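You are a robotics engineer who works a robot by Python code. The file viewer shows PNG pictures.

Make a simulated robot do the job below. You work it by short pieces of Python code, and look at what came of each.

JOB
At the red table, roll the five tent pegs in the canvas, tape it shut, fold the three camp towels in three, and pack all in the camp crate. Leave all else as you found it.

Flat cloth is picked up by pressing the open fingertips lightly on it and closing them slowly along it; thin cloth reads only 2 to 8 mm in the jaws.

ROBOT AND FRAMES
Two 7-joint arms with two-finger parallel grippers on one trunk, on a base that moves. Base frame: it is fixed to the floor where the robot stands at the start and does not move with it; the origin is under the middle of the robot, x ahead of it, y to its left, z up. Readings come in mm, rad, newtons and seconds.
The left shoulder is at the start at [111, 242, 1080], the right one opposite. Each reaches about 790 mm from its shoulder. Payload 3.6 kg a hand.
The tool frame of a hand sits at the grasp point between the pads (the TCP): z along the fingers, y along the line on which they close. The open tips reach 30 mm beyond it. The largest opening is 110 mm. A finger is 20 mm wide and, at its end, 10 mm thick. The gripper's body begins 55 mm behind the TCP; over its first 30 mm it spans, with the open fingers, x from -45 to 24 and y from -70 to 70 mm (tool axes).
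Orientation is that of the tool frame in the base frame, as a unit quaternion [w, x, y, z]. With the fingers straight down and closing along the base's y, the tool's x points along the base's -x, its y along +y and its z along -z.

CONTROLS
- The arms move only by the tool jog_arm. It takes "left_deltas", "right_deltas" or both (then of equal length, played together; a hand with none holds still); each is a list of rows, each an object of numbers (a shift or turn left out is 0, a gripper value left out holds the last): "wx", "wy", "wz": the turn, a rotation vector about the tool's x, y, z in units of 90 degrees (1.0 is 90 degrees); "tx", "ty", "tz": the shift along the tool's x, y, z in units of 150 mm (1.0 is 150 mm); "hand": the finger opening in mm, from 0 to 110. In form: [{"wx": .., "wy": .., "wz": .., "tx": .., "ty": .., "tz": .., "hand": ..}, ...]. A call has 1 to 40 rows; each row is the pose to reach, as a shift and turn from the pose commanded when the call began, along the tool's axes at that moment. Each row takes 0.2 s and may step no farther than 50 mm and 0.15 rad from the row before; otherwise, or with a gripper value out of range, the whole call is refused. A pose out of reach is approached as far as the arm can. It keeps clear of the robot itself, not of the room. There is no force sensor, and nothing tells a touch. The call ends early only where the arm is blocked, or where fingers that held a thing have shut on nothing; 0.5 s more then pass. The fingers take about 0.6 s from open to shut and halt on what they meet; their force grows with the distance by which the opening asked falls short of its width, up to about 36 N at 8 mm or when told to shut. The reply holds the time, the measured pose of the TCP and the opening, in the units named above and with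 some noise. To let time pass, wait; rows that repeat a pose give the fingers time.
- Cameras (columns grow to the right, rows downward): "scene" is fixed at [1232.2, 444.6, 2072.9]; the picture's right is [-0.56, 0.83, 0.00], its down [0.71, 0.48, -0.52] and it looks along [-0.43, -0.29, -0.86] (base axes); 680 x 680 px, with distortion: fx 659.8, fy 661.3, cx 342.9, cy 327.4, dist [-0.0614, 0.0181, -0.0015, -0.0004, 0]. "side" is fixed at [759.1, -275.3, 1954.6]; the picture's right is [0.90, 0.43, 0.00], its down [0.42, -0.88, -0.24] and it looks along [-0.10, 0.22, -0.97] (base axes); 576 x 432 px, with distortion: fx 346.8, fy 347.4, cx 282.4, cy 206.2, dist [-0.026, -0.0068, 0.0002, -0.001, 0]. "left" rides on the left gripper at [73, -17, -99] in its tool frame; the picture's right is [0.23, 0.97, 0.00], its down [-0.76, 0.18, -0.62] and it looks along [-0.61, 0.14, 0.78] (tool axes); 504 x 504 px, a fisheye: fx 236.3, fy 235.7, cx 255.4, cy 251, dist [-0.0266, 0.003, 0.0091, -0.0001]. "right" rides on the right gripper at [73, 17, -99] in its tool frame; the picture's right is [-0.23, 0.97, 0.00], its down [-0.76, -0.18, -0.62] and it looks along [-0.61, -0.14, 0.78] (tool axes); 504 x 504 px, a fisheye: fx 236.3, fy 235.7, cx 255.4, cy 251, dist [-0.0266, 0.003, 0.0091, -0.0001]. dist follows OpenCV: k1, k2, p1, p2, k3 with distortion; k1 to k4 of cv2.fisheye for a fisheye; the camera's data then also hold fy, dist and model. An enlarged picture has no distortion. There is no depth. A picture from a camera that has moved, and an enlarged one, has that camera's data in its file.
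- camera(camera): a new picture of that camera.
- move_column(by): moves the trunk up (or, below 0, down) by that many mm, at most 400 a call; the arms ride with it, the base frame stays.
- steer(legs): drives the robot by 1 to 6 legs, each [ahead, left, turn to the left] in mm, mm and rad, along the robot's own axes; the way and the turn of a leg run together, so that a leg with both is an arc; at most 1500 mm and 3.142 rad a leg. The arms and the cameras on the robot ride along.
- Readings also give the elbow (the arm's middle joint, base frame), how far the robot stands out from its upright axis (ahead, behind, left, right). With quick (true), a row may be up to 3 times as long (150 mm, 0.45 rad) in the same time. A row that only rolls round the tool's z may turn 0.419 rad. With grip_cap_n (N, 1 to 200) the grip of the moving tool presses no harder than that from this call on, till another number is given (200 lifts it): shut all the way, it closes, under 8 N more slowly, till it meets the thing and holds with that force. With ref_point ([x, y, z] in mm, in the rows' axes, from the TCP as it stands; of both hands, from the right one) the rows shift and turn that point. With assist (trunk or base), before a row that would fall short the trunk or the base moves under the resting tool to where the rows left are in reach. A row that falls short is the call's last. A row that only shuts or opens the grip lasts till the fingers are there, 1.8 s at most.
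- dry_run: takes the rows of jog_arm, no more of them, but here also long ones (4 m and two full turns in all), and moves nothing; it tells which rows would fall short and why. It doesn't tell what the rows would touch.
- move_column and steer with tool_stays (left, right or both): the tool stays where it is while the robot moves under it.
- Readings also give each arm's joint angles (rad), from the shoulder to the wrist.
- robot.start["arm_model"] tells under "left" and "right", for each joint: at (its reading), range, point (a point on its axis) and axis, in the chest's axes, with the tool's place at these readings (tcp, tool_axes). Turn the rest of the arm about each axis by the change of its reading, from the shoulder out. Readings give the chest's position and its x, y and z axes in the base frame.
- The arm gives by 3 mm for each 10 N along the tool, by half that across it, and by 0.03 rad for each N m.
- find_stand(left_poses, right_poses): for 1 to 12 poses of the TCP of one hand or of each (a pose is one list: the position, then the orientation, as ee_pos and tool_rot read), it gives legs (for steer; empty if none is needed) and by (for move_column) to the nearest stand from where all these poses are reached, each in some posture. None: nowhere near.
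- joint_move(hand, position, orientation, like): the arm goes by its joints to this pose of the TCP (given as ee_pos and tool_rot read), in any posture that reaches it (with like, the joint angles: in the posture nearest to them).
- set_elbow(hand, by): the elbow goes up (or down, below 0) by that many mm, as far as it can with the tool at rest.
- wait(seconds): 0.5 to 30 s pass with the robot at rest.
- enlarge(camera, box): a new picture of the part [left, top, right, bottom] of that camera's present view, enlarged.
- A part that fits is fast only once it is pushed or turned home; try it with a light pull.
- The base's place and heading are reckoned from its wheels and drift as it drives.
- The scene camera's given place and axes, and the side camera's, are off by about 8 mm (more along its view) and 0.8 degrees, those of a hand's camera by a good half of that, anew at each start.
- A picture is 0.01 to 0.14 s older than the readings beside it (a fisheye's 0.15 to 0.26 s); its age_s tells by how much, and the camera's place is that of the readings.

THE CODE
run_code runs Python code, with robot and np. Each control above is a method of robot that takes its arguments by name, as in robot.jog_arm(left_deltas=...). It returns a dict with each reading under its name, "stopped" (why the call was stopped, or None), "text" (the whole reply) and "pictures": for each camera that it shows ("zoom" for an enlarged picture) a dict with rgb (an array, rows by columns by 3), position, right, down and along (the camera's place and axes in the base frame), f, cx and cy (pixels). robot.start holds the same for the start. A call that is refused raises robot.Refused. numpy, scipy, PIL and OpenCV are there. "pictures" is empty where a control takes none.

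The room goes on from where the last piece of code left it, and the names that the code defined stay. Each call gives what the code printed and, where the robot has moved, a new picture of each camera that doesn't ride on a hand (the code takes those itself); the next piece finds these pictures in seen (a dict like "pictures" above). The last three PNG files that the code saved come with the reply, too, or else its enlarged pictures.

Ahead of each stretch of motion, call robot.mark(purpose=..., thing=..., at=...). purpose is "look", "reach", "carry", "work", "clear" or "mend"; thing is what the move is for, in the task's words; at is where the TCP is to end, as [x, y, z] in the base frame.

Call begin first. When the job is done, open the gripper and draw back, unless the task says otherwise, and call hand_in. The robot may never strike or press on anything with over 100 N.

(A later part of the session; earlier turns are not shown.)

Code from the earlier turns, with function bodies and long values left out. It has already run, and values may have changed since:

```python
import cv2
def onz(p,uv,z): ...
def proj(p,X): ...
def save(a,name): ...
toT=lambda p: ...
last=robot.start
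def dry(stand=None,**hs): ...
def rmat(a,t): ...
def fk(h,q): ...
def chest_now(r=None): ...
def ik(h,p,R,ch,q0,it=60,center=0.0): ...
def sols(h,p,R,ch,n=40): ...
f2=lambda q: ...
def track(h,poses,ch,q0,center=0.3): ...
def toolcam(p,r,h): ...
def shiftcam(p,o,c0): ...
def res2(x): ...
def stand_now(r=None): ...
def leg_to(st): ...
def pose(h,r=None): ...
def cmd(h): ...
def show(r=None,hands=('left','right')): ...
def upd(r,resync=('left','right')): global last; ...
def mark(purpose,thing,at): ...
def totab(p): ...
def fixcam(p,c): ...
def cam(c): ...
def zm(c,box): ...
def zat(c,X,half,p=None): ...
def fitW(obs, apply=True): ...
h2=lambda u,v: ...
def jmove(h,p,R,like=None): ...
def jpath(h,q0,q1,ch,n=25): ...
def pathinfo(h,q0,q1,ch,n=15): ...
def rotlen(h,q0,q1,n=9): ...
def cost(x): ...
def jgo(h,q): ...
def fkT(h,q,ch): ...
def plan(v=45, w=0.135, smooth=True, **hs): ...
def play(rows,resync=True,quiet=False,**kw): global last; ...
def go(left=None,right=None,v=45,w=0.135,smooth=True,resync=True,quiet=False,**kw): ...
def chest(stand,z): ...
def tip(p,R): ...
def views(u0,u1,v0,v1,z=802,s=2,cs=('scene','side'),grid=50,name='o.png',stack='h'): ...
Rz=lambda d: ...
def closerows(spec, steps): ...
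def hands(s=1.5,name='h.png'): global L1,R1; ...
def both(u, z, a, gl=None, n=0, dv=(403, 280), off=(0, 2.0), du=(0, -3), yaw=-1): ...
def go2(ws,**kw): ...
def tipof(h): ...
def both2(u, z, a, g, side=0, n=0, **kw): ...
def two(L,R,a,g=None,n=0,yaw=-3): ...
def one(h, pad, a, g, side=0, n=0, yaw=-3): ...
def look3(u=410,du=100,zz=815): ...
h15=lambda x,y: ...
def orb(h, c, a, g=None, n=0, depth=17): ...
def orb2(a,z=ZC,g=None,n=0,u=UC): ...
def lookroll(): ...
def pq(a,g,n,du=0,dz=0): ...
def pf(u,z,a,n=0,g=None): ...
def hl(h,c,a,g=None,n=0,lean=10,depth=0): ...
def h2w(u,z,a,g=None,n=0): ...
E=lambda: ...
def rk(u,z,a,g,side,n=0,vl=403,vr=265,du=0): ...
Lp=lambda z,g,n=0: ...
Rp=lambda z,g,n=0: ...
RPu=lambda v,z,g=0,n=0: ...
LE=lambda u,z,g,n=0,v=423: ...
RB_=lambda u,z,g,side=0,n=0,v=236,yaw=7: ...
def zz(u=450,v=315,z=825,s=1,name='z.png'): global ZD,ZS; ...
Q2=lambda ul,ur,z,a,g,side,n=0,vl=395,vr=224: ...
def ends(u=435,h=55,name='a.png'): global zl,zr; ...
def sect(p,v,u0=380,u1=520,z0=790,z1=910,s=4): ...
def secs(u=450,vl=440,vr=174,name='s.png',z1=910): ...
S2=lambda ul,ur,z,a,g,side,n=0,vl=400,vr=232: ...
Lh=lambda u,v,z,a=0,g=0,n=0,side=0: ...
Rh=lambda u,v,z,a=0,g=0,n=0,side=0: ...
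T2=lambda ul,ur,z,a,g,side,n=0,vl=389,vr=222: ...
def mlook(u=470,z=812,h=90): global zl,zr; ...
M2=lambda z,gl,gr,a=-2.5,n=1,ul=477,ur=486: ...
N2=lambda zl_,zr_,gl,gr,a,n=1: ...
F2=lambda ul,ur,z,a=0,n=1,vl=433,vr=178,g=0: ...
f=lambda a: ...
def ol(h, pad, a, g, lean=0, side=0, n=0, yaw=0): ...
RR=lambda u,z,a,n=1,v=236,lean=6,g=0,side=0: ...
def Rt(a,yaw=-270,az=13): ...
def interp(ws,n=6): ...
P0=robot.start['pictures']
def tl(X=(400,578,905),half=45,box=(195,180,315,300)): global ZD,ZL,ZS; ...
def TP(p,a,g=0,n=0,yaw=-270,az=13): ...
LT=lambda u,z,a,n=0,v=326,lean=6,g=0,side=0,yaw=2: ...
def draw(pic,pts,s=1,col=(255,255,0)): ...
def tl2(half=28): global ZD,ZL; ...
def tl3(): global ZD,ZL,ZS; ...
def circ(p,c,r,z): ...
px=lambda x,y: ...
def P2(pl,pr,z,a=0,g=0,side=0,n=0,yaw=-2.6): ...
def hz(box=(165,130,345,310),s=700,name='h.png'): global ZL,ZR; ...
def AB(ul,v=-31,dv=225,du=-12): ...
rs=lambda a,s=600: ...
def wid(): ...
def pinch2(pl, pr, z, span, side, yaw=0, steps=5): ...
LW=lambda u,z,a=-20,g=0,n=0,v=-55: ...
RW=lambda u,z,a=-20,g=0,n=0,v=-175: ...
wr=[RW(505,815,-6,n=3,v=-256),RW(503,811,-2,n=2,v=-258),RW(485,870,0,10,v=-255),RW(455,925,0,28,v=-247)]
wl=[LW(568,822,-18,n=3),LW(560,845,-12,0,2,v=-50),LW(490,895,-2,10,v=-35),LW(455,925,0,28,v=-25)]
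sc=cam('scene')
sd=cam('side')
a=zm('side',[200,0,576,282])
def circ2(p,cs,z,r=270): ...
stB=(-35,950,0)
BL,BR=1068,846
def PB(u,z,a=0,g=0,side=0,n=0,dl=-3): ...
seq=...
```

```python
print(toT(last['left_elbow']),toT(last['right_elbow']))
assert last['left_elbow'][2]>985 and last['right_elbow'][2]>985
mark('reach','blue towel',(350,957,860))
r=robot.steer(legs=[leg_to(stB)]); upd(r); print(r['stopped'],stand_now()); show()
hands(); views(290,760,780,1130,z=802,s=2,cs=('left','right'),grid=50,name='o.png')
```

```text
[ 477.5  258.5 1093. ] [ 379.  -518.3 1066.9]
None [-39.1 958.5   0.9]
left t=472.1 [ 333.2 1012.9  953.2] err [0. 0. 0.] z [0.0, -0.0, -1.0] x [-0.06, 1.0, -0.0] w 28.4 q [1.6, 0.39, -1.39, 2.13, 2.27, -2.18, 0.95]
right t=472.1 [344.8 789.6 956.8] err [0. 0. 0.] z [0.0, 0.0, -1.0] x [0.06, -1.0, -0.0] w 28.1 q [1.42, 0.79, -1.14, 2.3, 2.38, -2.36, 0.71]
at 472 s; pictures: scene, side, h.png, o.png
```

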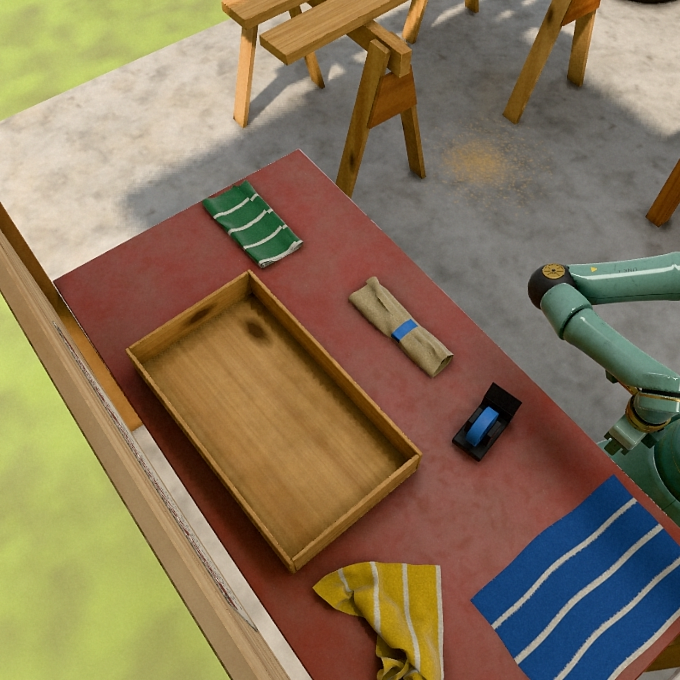

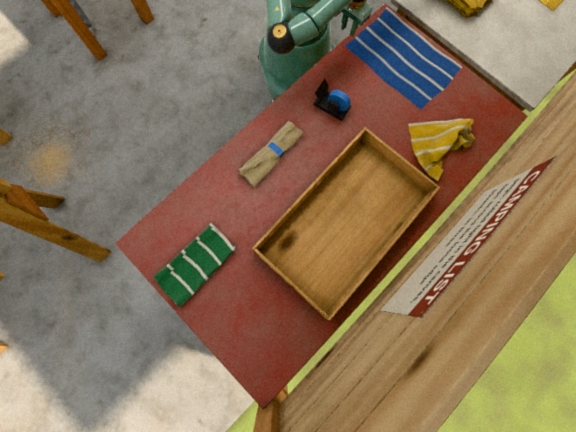

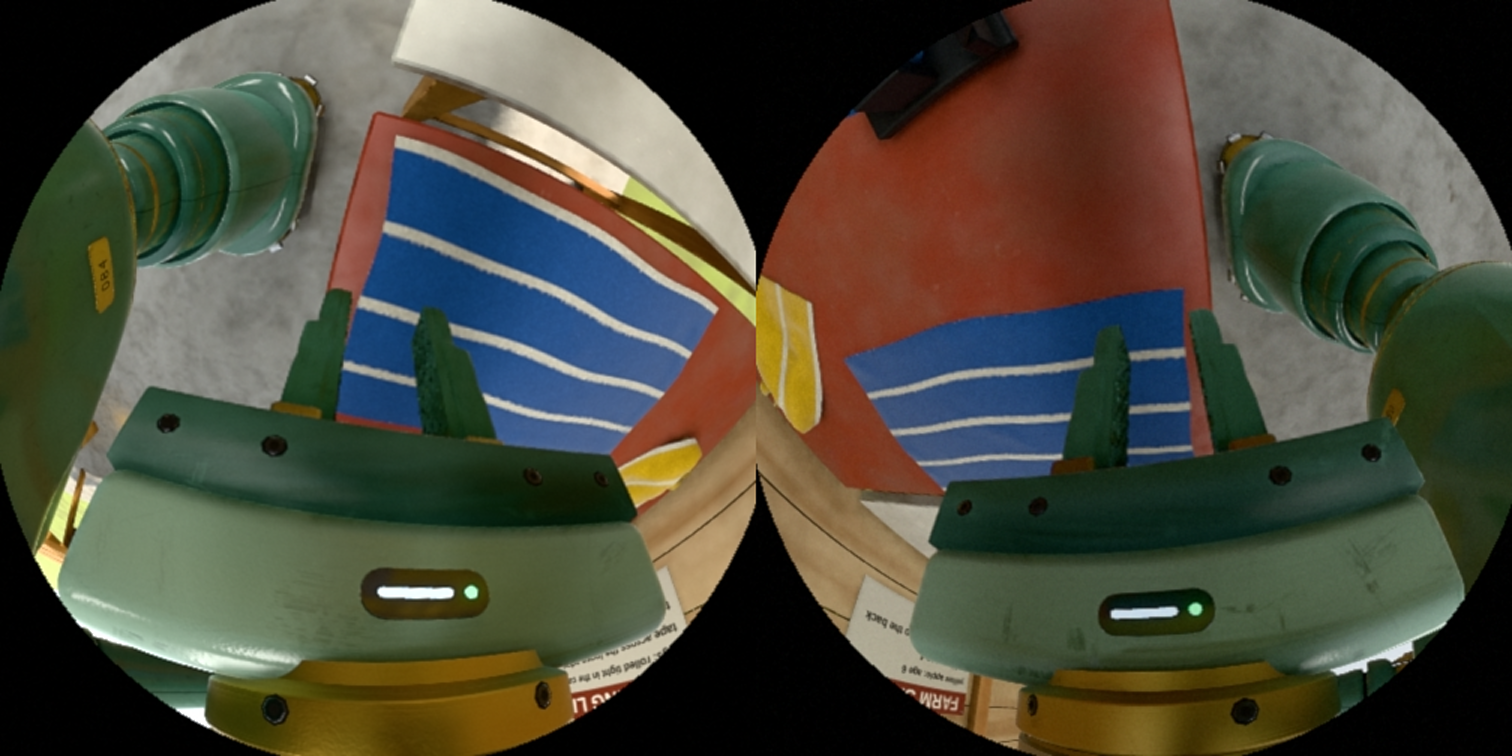

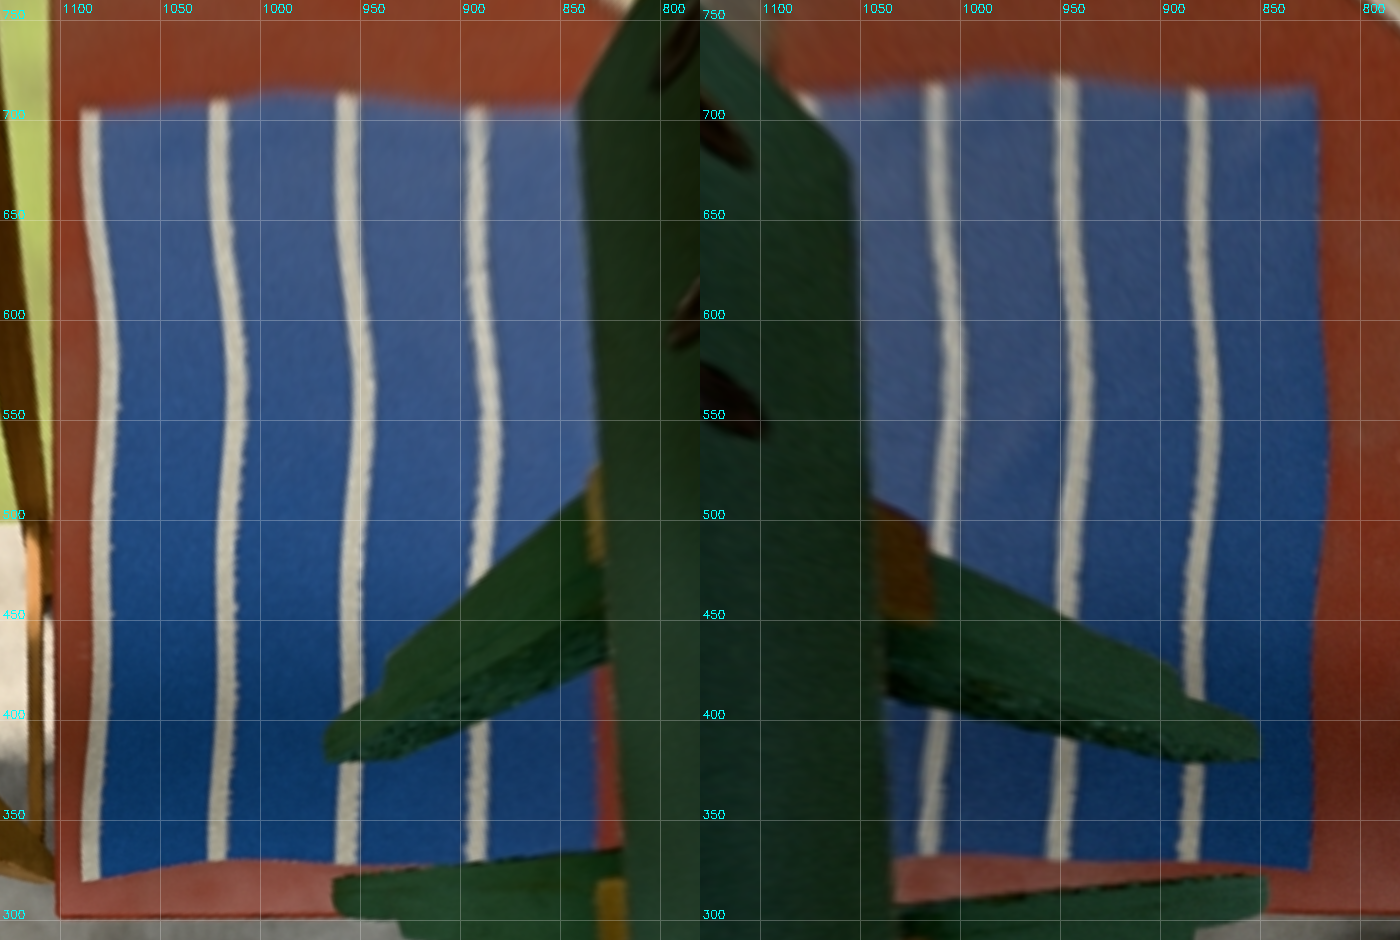

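```python
sp=34; nl,nr=np.array([328.,1070]),np.array([332.,846]); fl,fr=nl+[sp,0],nr+[sp,0]; zc=(798.6,798.4)
mark('reach','blue towel',P2(nl,nr,799,0,sp,-1,yaw=0)[0][0])
go2([P2(nl+[0,-6],nr+[0,-6],850,0,sp,-1,0,0),P2(nl,nr,808,0,sp,-1,2,0),P2(nl,nr,zc,0,sp,-1,2,0)],resync=False,quiet=True); e=E(); print(e)
hz(name='a.png')
if min(e)>0.3 and max(e)<3.5:
    mark('work','blue towel',P2(fl,fr,799,yaw=0)[0][0])
    pinch2(fl,fr,zc,sp,1); hz()
```

```text
[1.1, 1.8]
w [2.0, 2.0] E [1.1, 1.8]
at 476 s; pictures: scene, side, a.png, h.png
```

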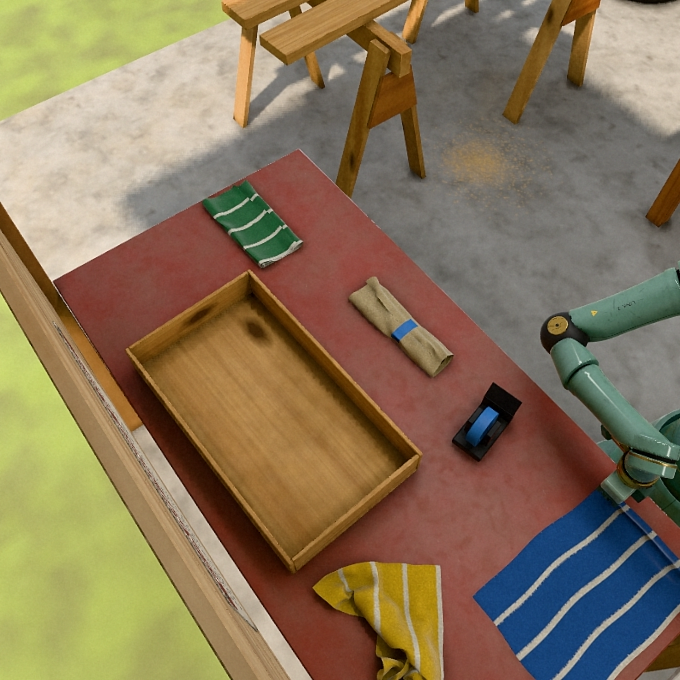

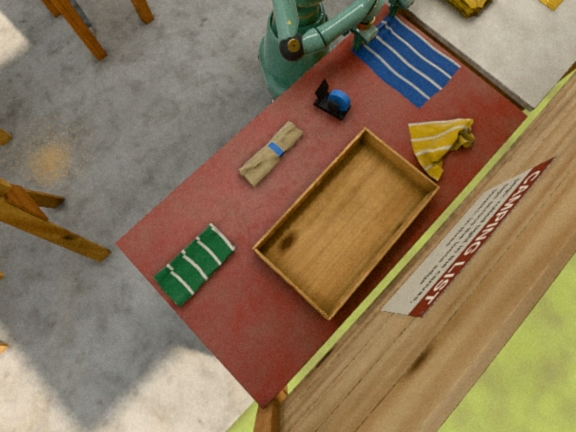

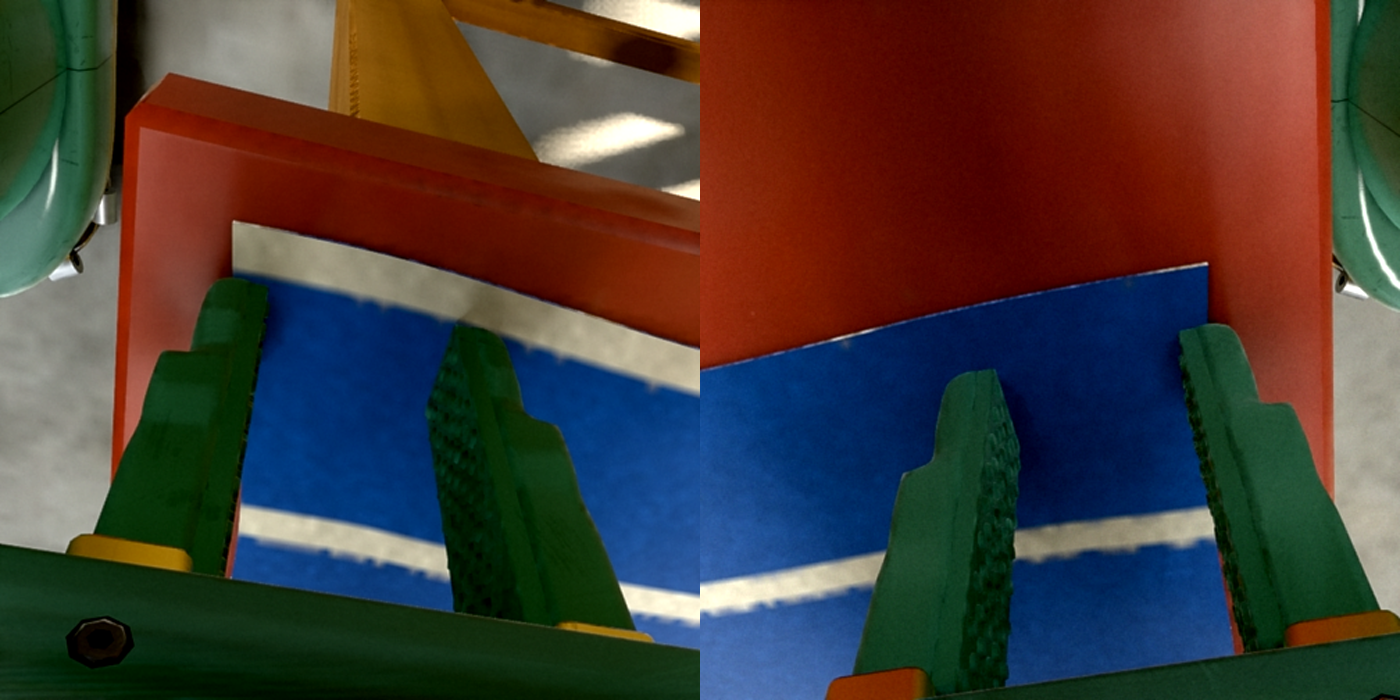

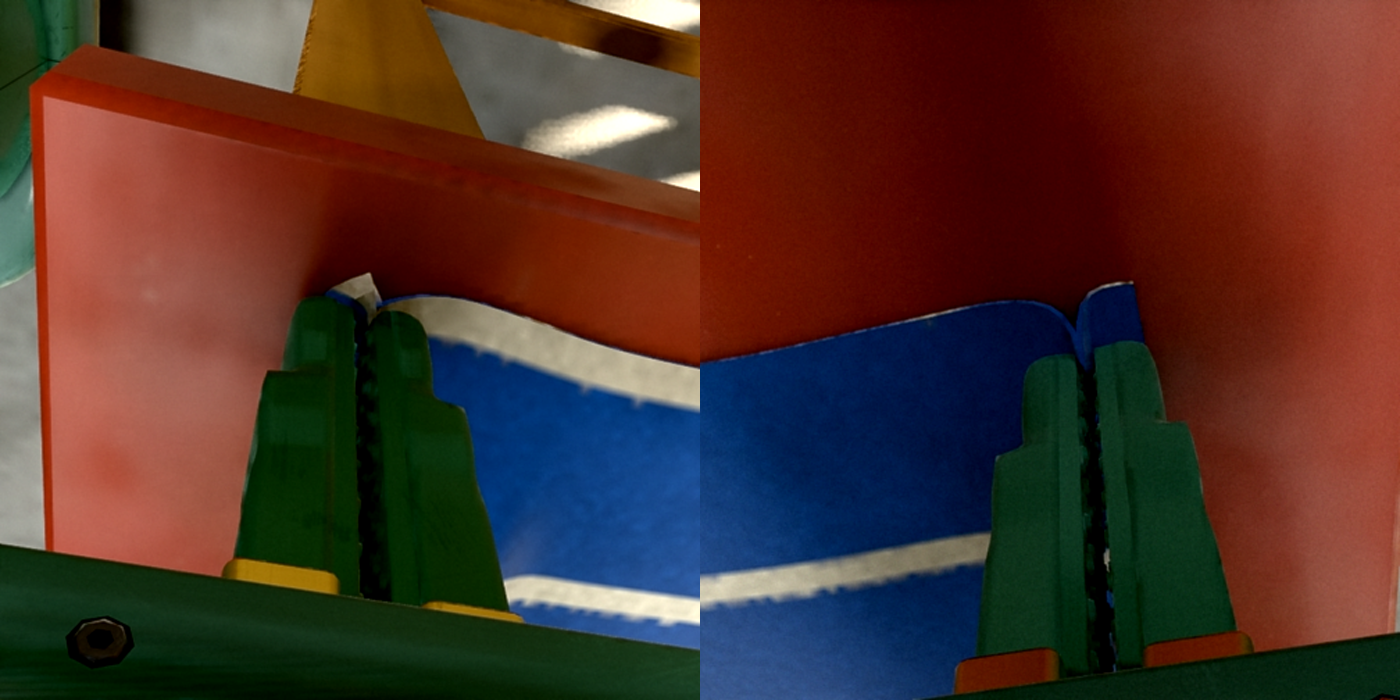

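```python
def PB(u,z,a=0,g=0,side=0,n=0,dl=-4,dv=0): return P2((u+dl,1070+dv),(u,846+dv),z,a,g,side,n,0)
mark('work','blue towel',PB(430,830,-26)[0][0])
go2([PB(358,810,0,n=1),PB(310,813,-5),PB(264,814,-10,dv=-3),PB(285,858,-12,dv=-3),PB(325,880,-16,dv=-4),PB(375,872,-20,dv=-6),PB(412,840,-24,dv=-8)],resync=False,v=32)
hz((110,80,390,360)); views(290,650,780,1130,z=804,s=2.2,cs=('scene','side'),grid=20,name='o.png')
```

```text
left t=478.8 [ 419.8 1061.8  867.7] err [-0.4 -0.2  0.3] z [-0.41, 0.0, -0.91] x [0.0, 1.0, 0.0] w 2.0 q [1.4, 0.39, -1.35, 1.48, 2.44, -2.3, 0.37]
right t=478.8 [423.8 838.4 871.1] err [-0.4  0.4  0.2] z [-0.41, 0.01, -0.91] x [-0.0, -1.0, -0.0] w 2.0 q [1.35, 0.46, -1.26, 1.54, 2.47, -2.39, 0.42]
at 479 s; pictures: scene, side, h.png, o.png
```

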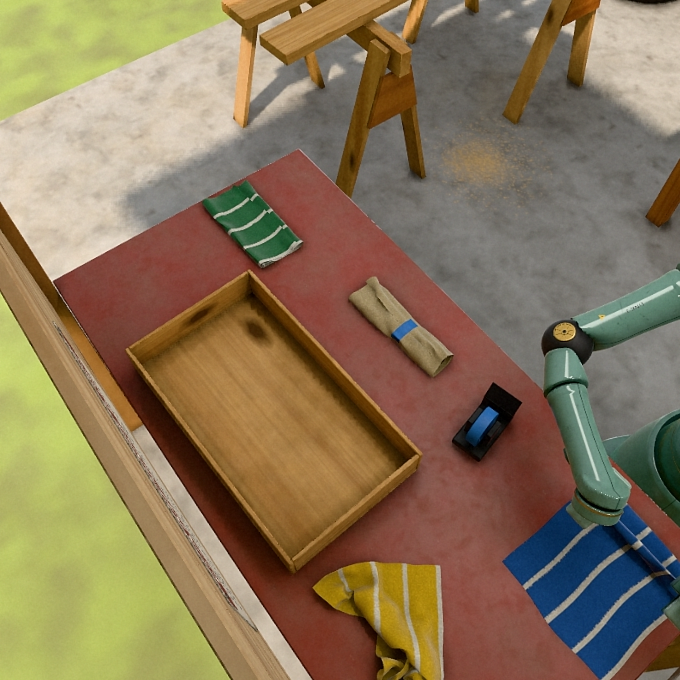

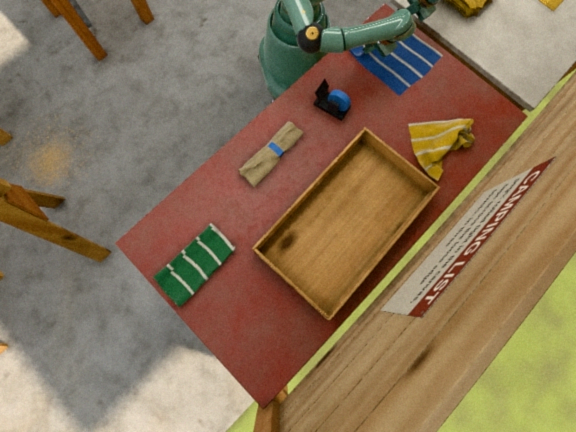

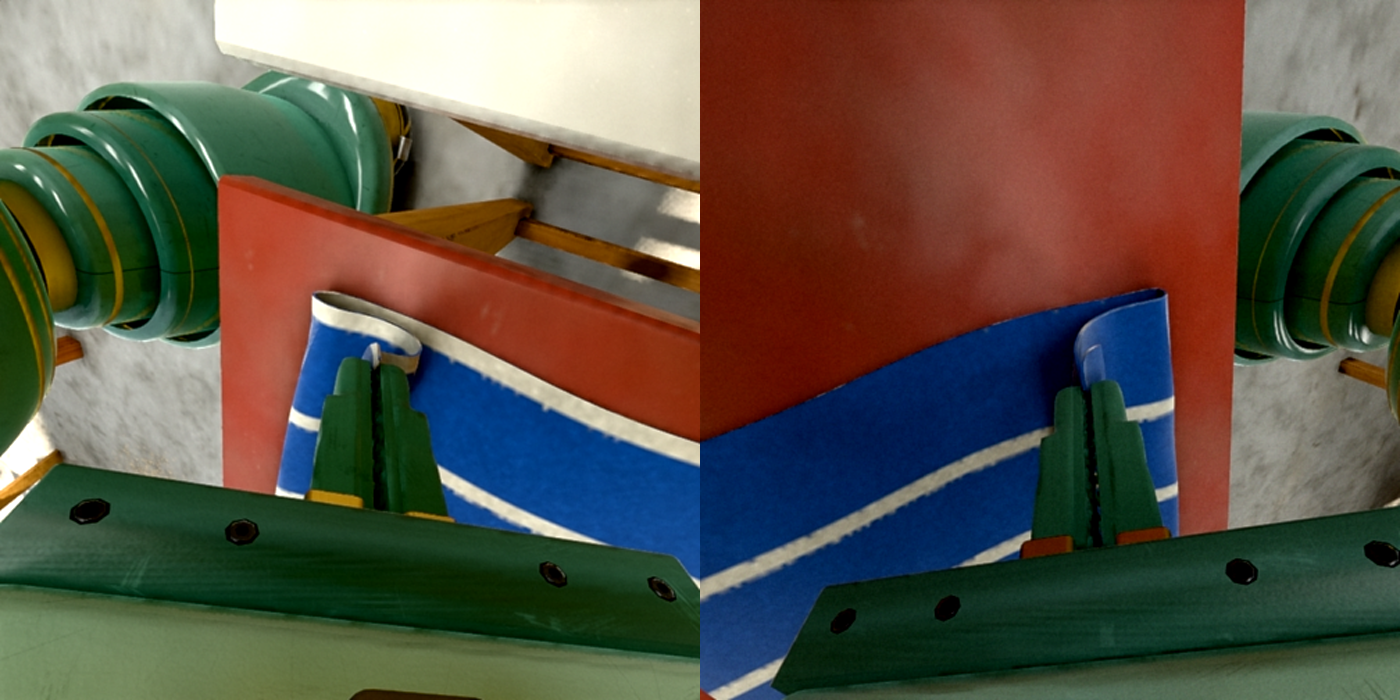

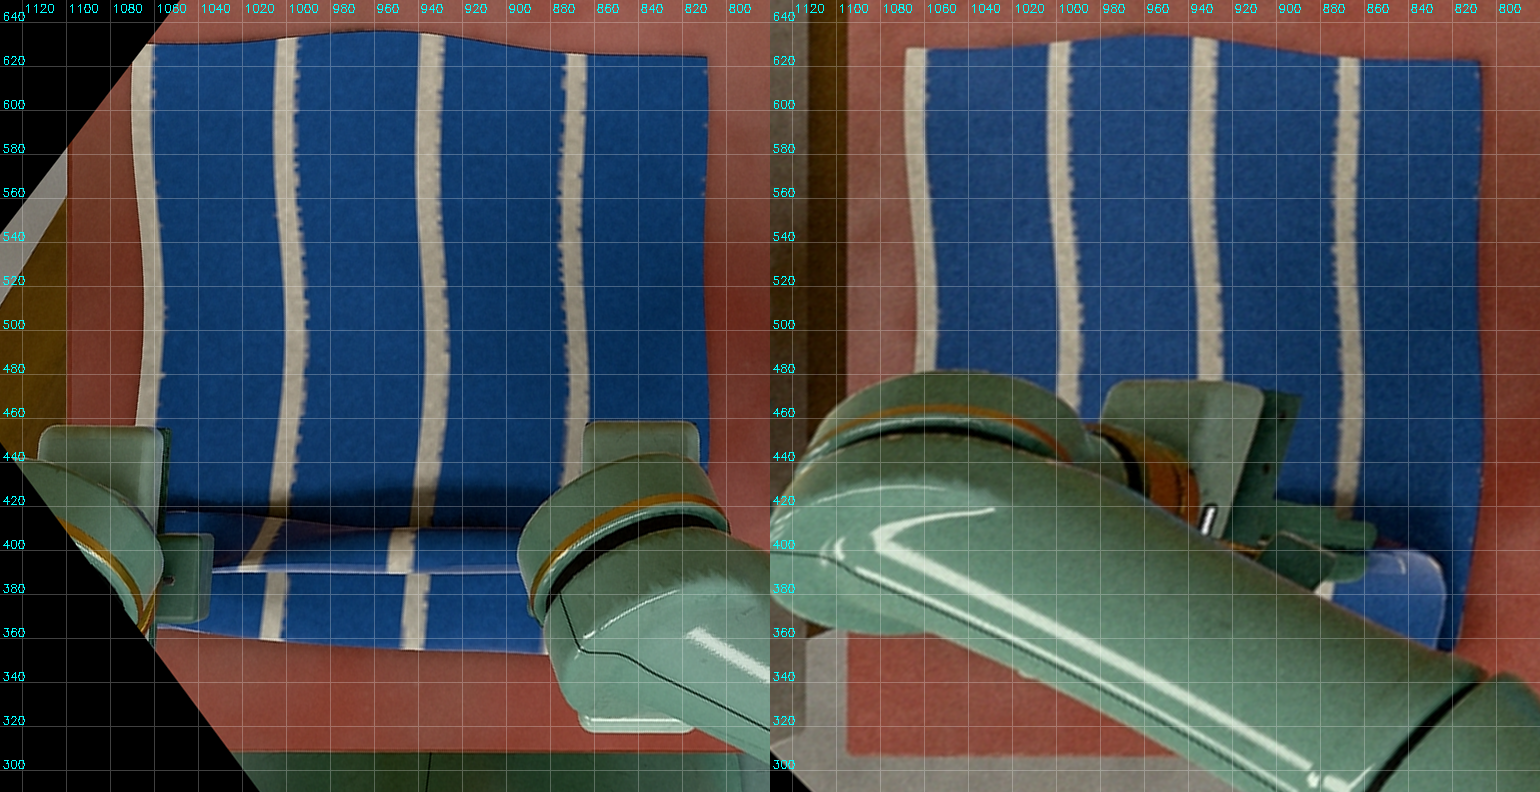

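```python
go2([PB(440,824,-27,dv=-16,n=2,dl=-6),PB(456,817,-28,dv=-19,n=2,dl=-6)],resync=False,v=32,quiet=True)
mark('clear','blue towel',PB(470,840,-10)[0][0])
go2([PB(458,819,-22,22,dv=-19,n=2,dl=-6),PB(474,828,-14,26,dv=-19,n=2,dl=-6),PB(485,848,-6,30,dv=-19,n=2,dl=-6)],resync=False,v=32,smooth=False)
hz((110,60,390,340)); views(290,650,780,1130,z=804,s=2.2,cs=('scene','side'),grid=20,name='o.png')
```

```text
left t=482.0 [ 481.8 1050.7  877.8] err [-0.4 -0.3 -0. ] z [-0.11, -0.0, -0.99] x [-0.0, 1.0, -0.0] w 30.0 q [1.38, 0.33, -1.22, 1.47, 2.08, -2.25, 0.28]
right t=482.0 [488.  826.8 882.4] err [-0.2 -0.2  1.1] z [-0.1, 0.0, -0.99] x [0.0, -1.0, -0.0] w 30.0 q [1.31, 0.45, -1.1, 1.54, 2.11, -2.36, 0.29]
at 482 s; pictures: scene, side, h.png, o.png
```

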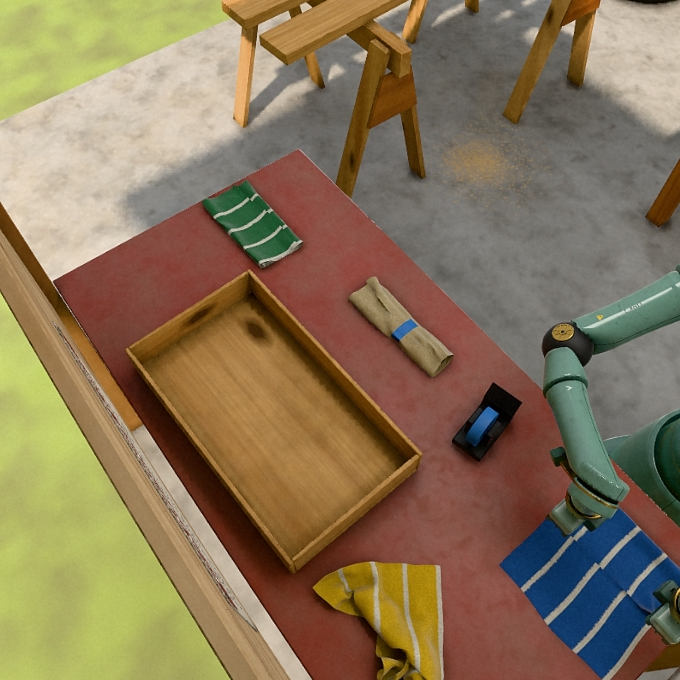

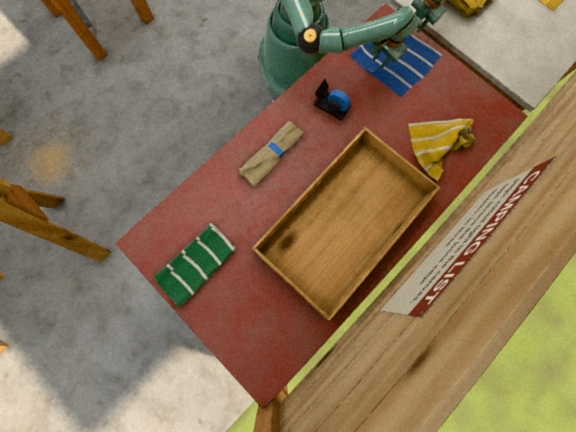

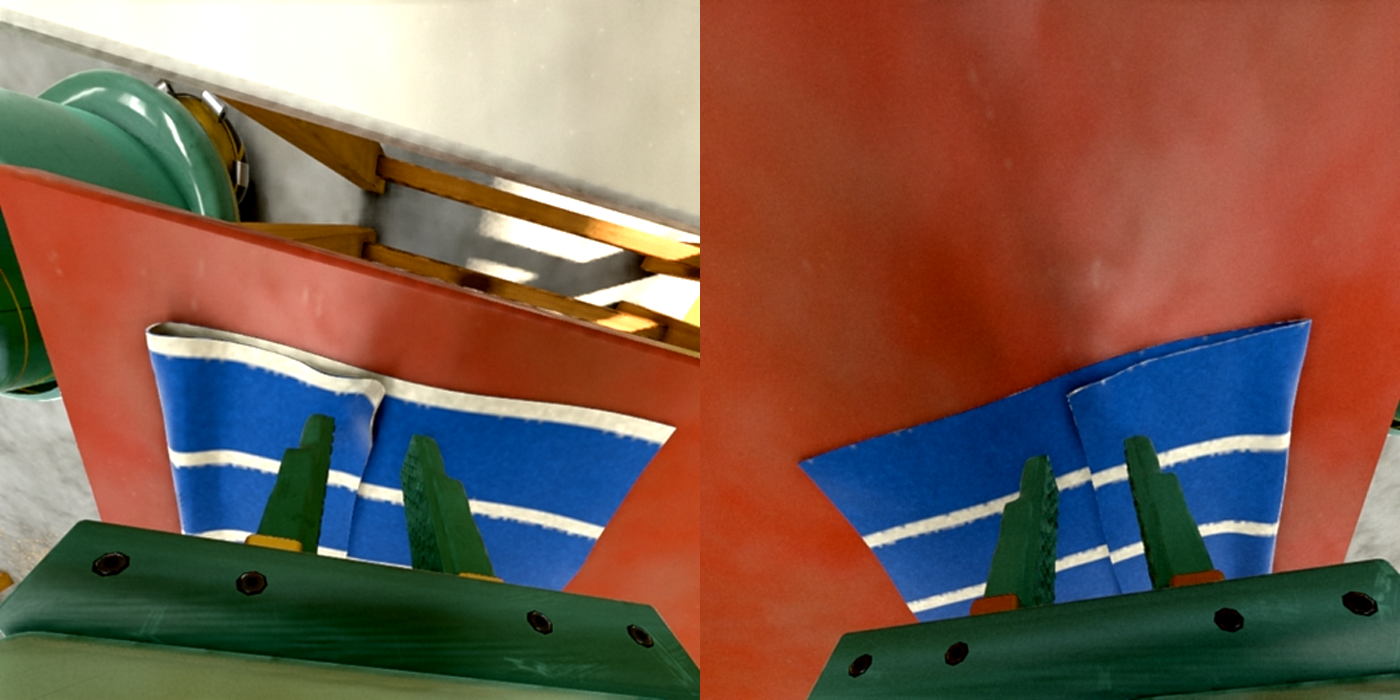

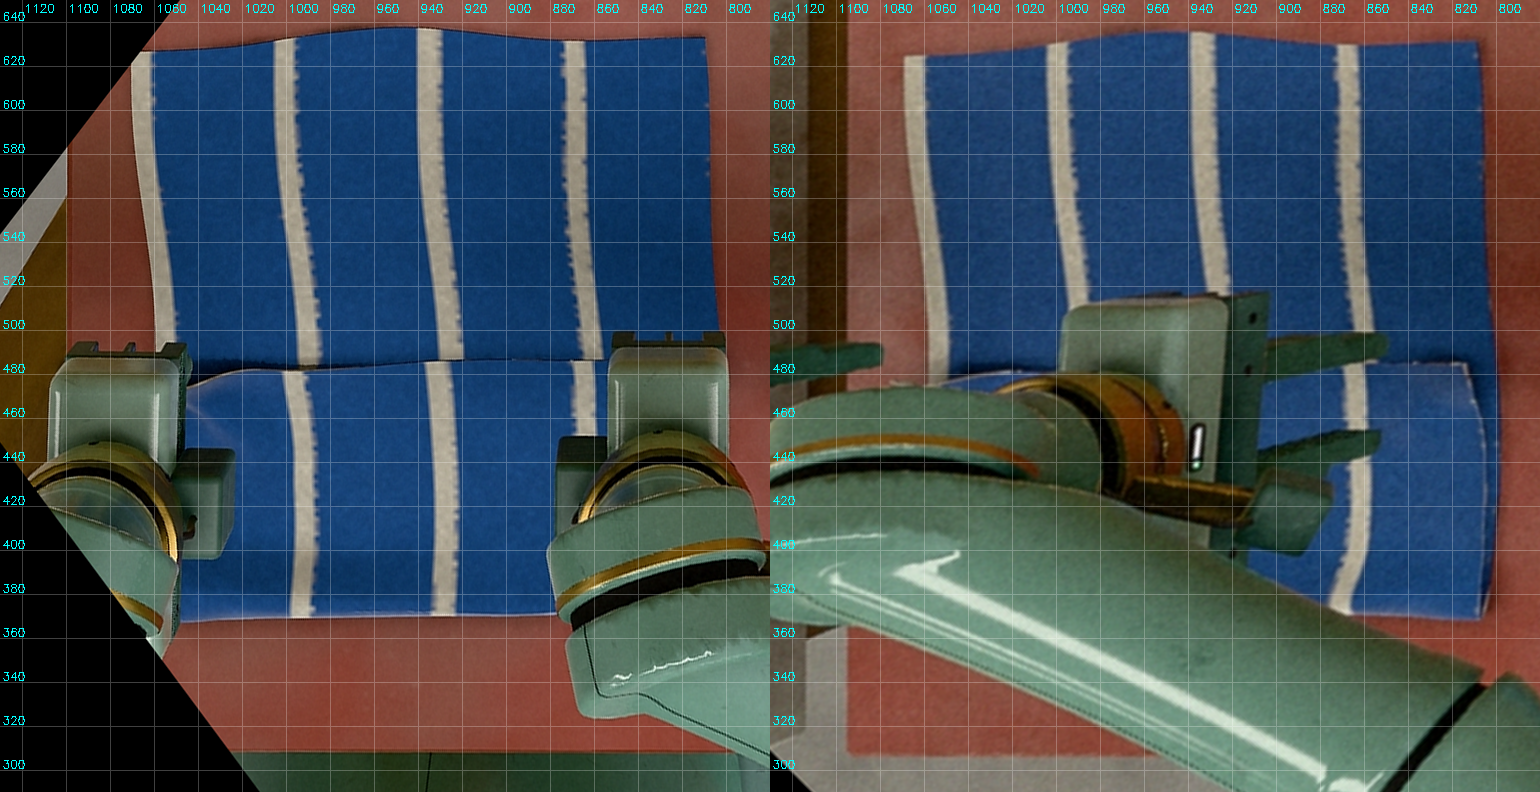

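```python
views(440,680,780,1130,z=802,s=2.2,cs=('left','right'),grid=20,name='o.png')
ws=[P2((602,1052),(610,830),z,0,34,0,0,0) for z in (830,799)]
print(dry(left=[w[0] for w in ws],right=[w[1] for w in ws])['text'])
```

```text
every row is in reach
at 482 s; pictures: scene, side, o.png
```

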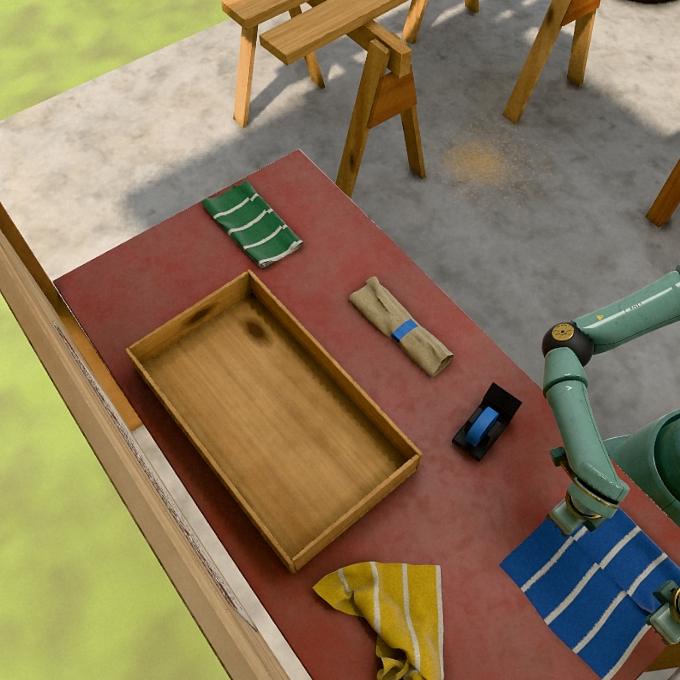

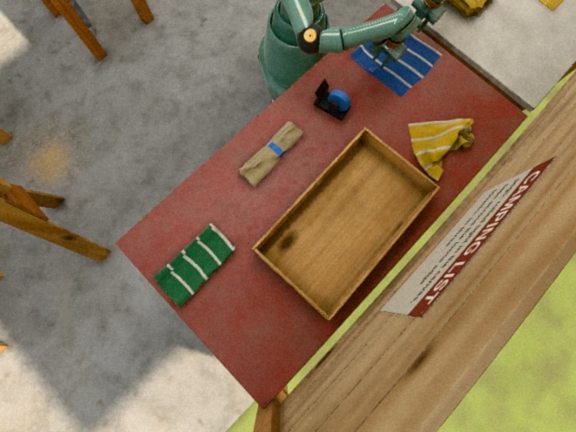

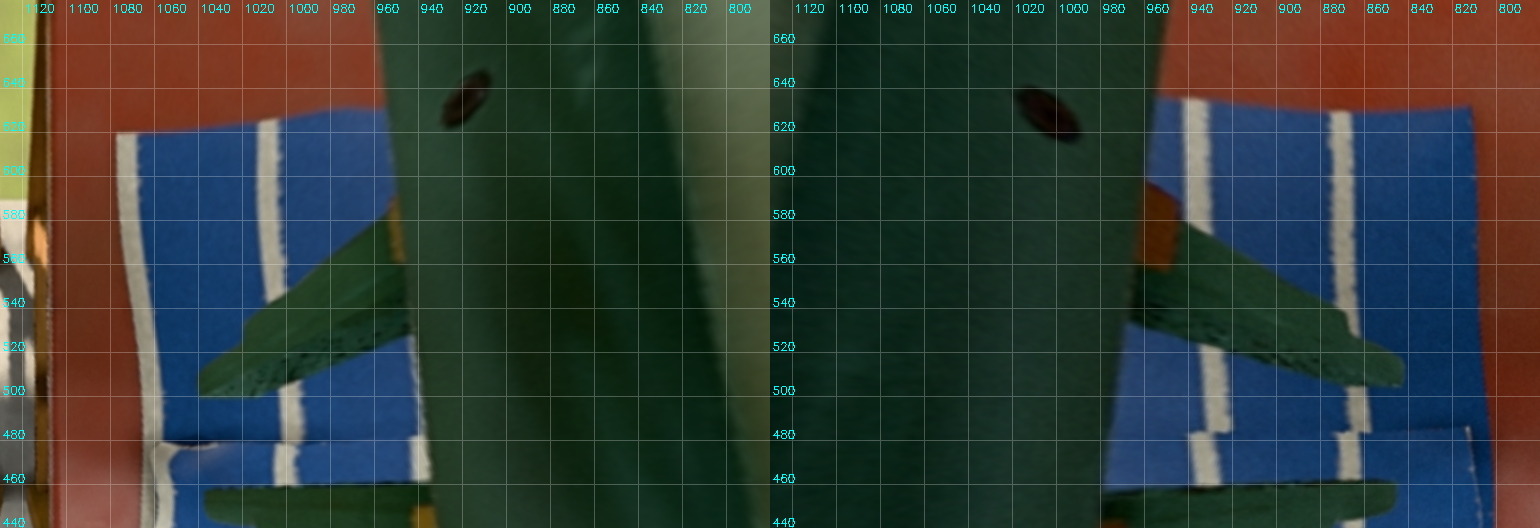

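```python
sp=34; fl,fr=np.array([615.,1057]),np.array([626.,831]); nl,nr=fl-[sp,0],fr-[sp,0]; zc=(798.5,799.2)
mark('reach','blue towel',P2(fl,fr,799,0,sp,1,yaw=0)[0][0])
go2([P2(fl-[20,0],fr-[20,0],832,0,sp,1,0,0),P2(fl,fr,808,0,sp,1,2,0),P2(fl,fr,zc,0,sp,1,2,0)],resync=False,quiet=True); e=E(); print(e)
if min(e)>0.3 and max(e)<3.5:
    mark('work','blue towel',P2((406,1046),(410,821),820,yaw=0)[0][0])
    pinch2(nl,nr,zc,sp,-1)
    if min(wid())>1.2:
        go2([P2(nl-[3,0],nr-[3,0],820,0,0,0,2,0),P2((556,1055),(566,829),856,6,0,0,2,0),P2((505,1052),(512,826),880,12,0,0,2,0),P2((458,1049),(464,823),862,18,0,0,2,0),P2((425,1047),(430,821),836,24,0,0,2,0)],resync=False,v=32)
hz((110,80,390,360)); views(290,650,780,1130,z=804,s=2.2,cs=('scene','side'),grid=20,name='o.png')
```

```text
[1.5, 1.6]
w [2.6, 7.6] E [1.4, 1.7]
left t=488.3 [ 412.7 1046.7  863.5] err [-0.1 -0.3  0.1] z [0.41, 0.0, -0.91] x [0.0, 1.0, 0.0] w 2.6 q [1.18, 0.5, -1.31, 2.13, 1.45, -2.17, 0.6]
right t=488.3 [417.8 821.  867.6] err [0.  0.  0.7] z [0.41, 0.0, -0.91] x [0.0, -1.0, -0.0] w 2.0 q [1.01, 0.65, -1.09, 2.22, 1.44, -2.21, 0.47]
at 488 s; pictures: scene, side, h.png, o.png
```

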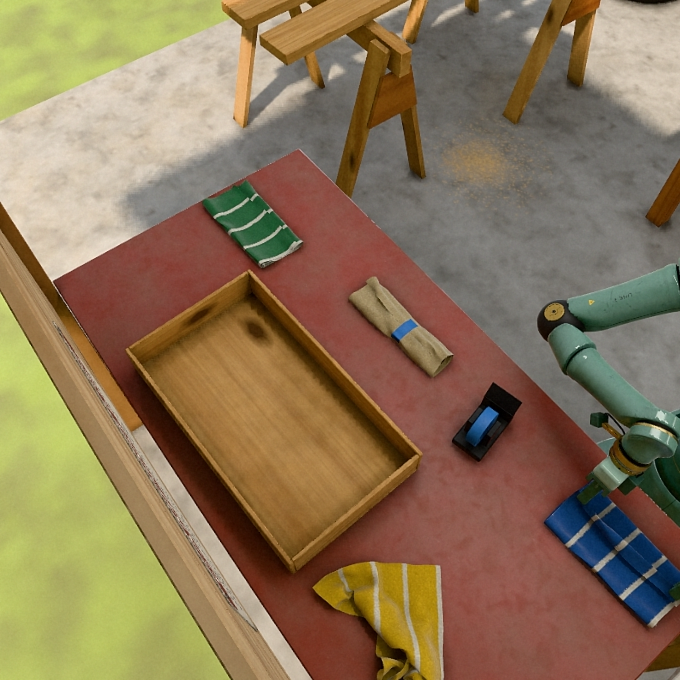

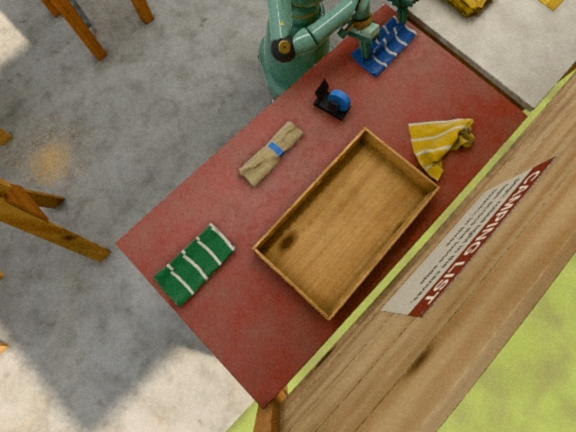

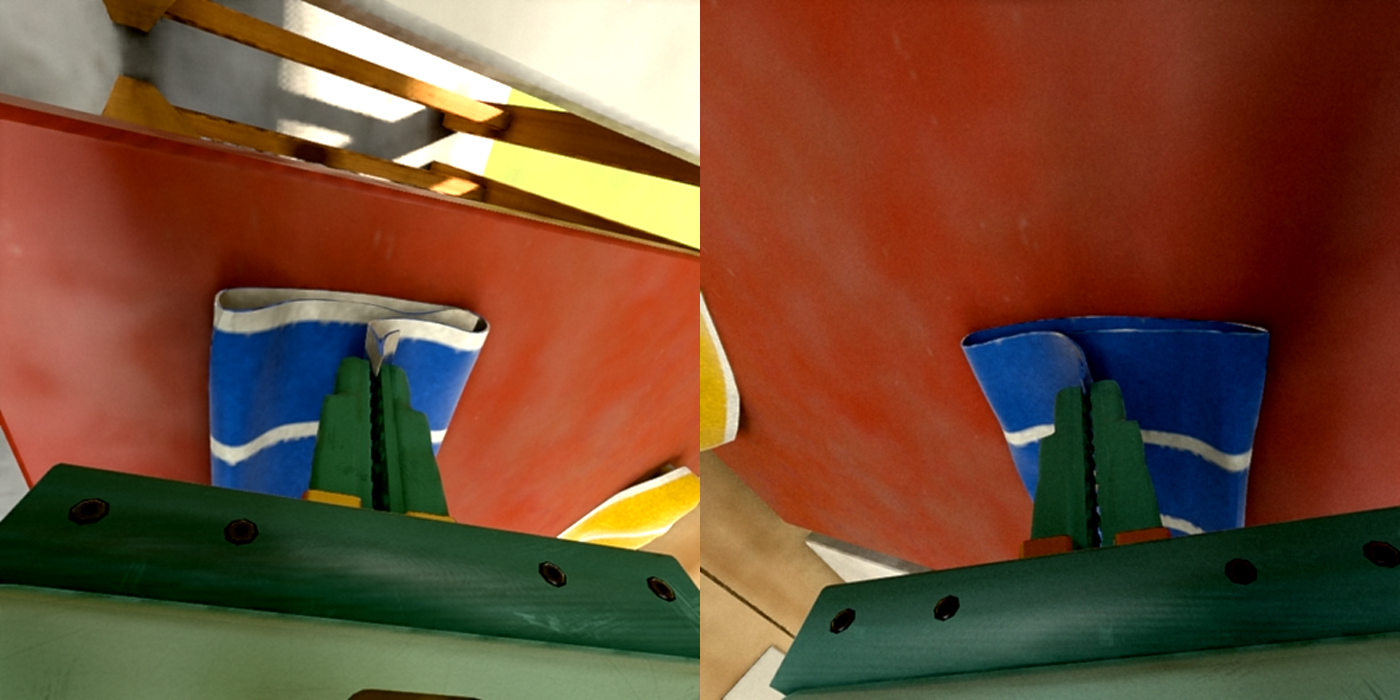

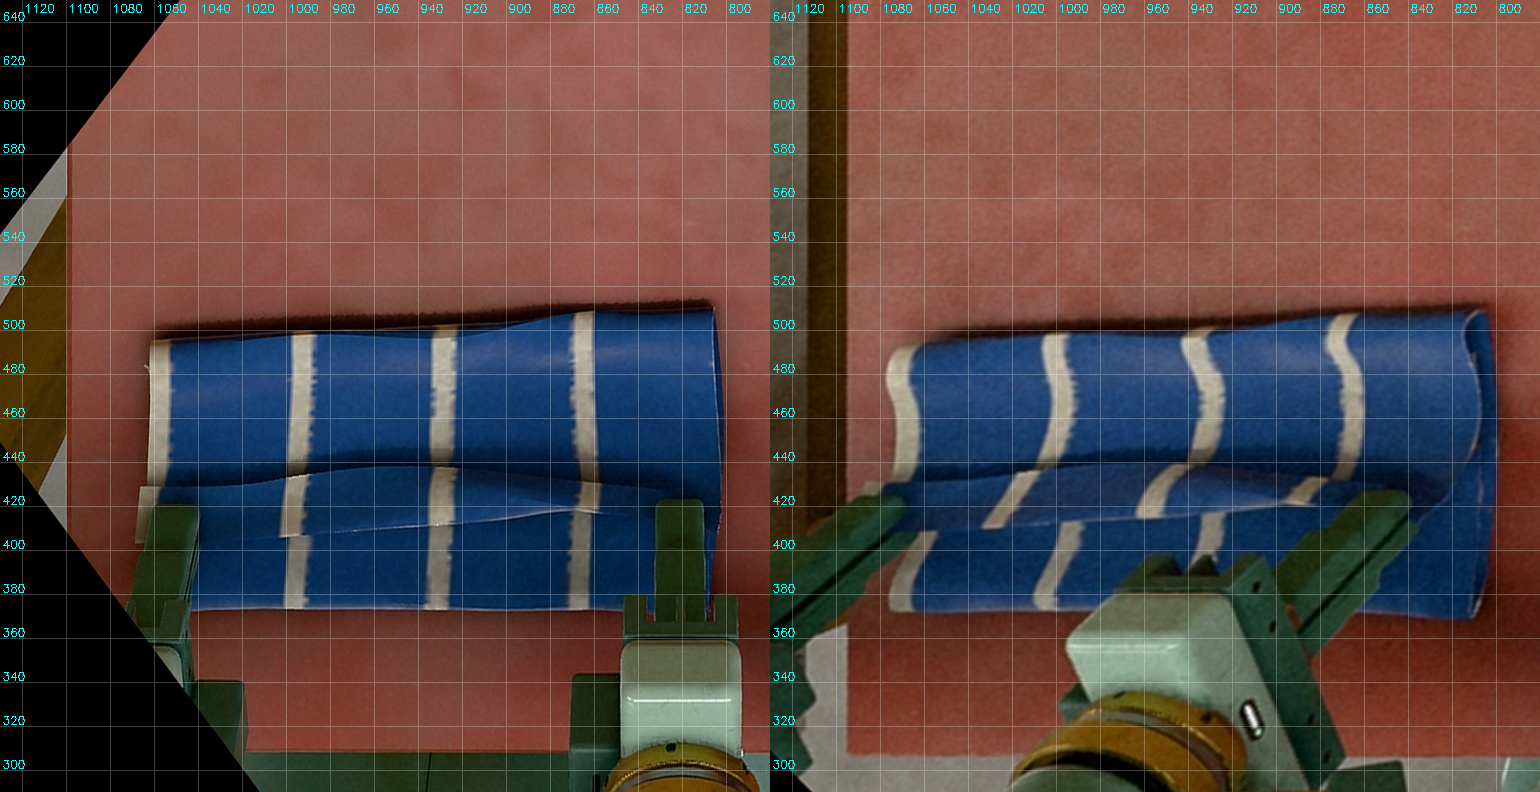

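```python
def PC(du,z,a,g,n=2): return P2((408+du,1046),(400+du,820),z,a,g,0,n,0)
go2([PC(0,822,28,0)],resync=False,v=32,quiet=True)
mark('clear','blue towel',PC(-30,880,4,30)[0][0])
go2([PC(-2,825,22,22),PC(-18,834,14,26),PC(-30,856,6,30),PC(-30,900,0,30,1)],resync=False,v=40,smooth=False)
hands(); views(290,650,780,1130,z=804,s=2.2,cs=('scene','side'),grid=20,name='o.png'); views(680,980,580,960,z=804,s=2.2,cs=('scene','side'),grid=20,name='o2.png')
```

```text
left t=492.1 [ 378.1 1045.9  928.6] err [ 0.1 -0.1 -1.4] z [-0.0, 0.0, -1.0] x [-0.0, 1.0, 0.0] w 30.4 q [1.48, 0.48, -1.31, 2.03, 2.2, -2.25, 0.72]
right t=492.1 [370.  819.7 933.5] err [ 0.  -0.3  0. ] z [0.0, 0.0, -1.0] x [0.0, -1.0, -0.0] w 30.0 q [1.38, 0.67, -1.18, 2.17, 2.27, -2.36, 0.74]
at 492 s; pictures: scene, side, h.png, o.png, o2.png
```

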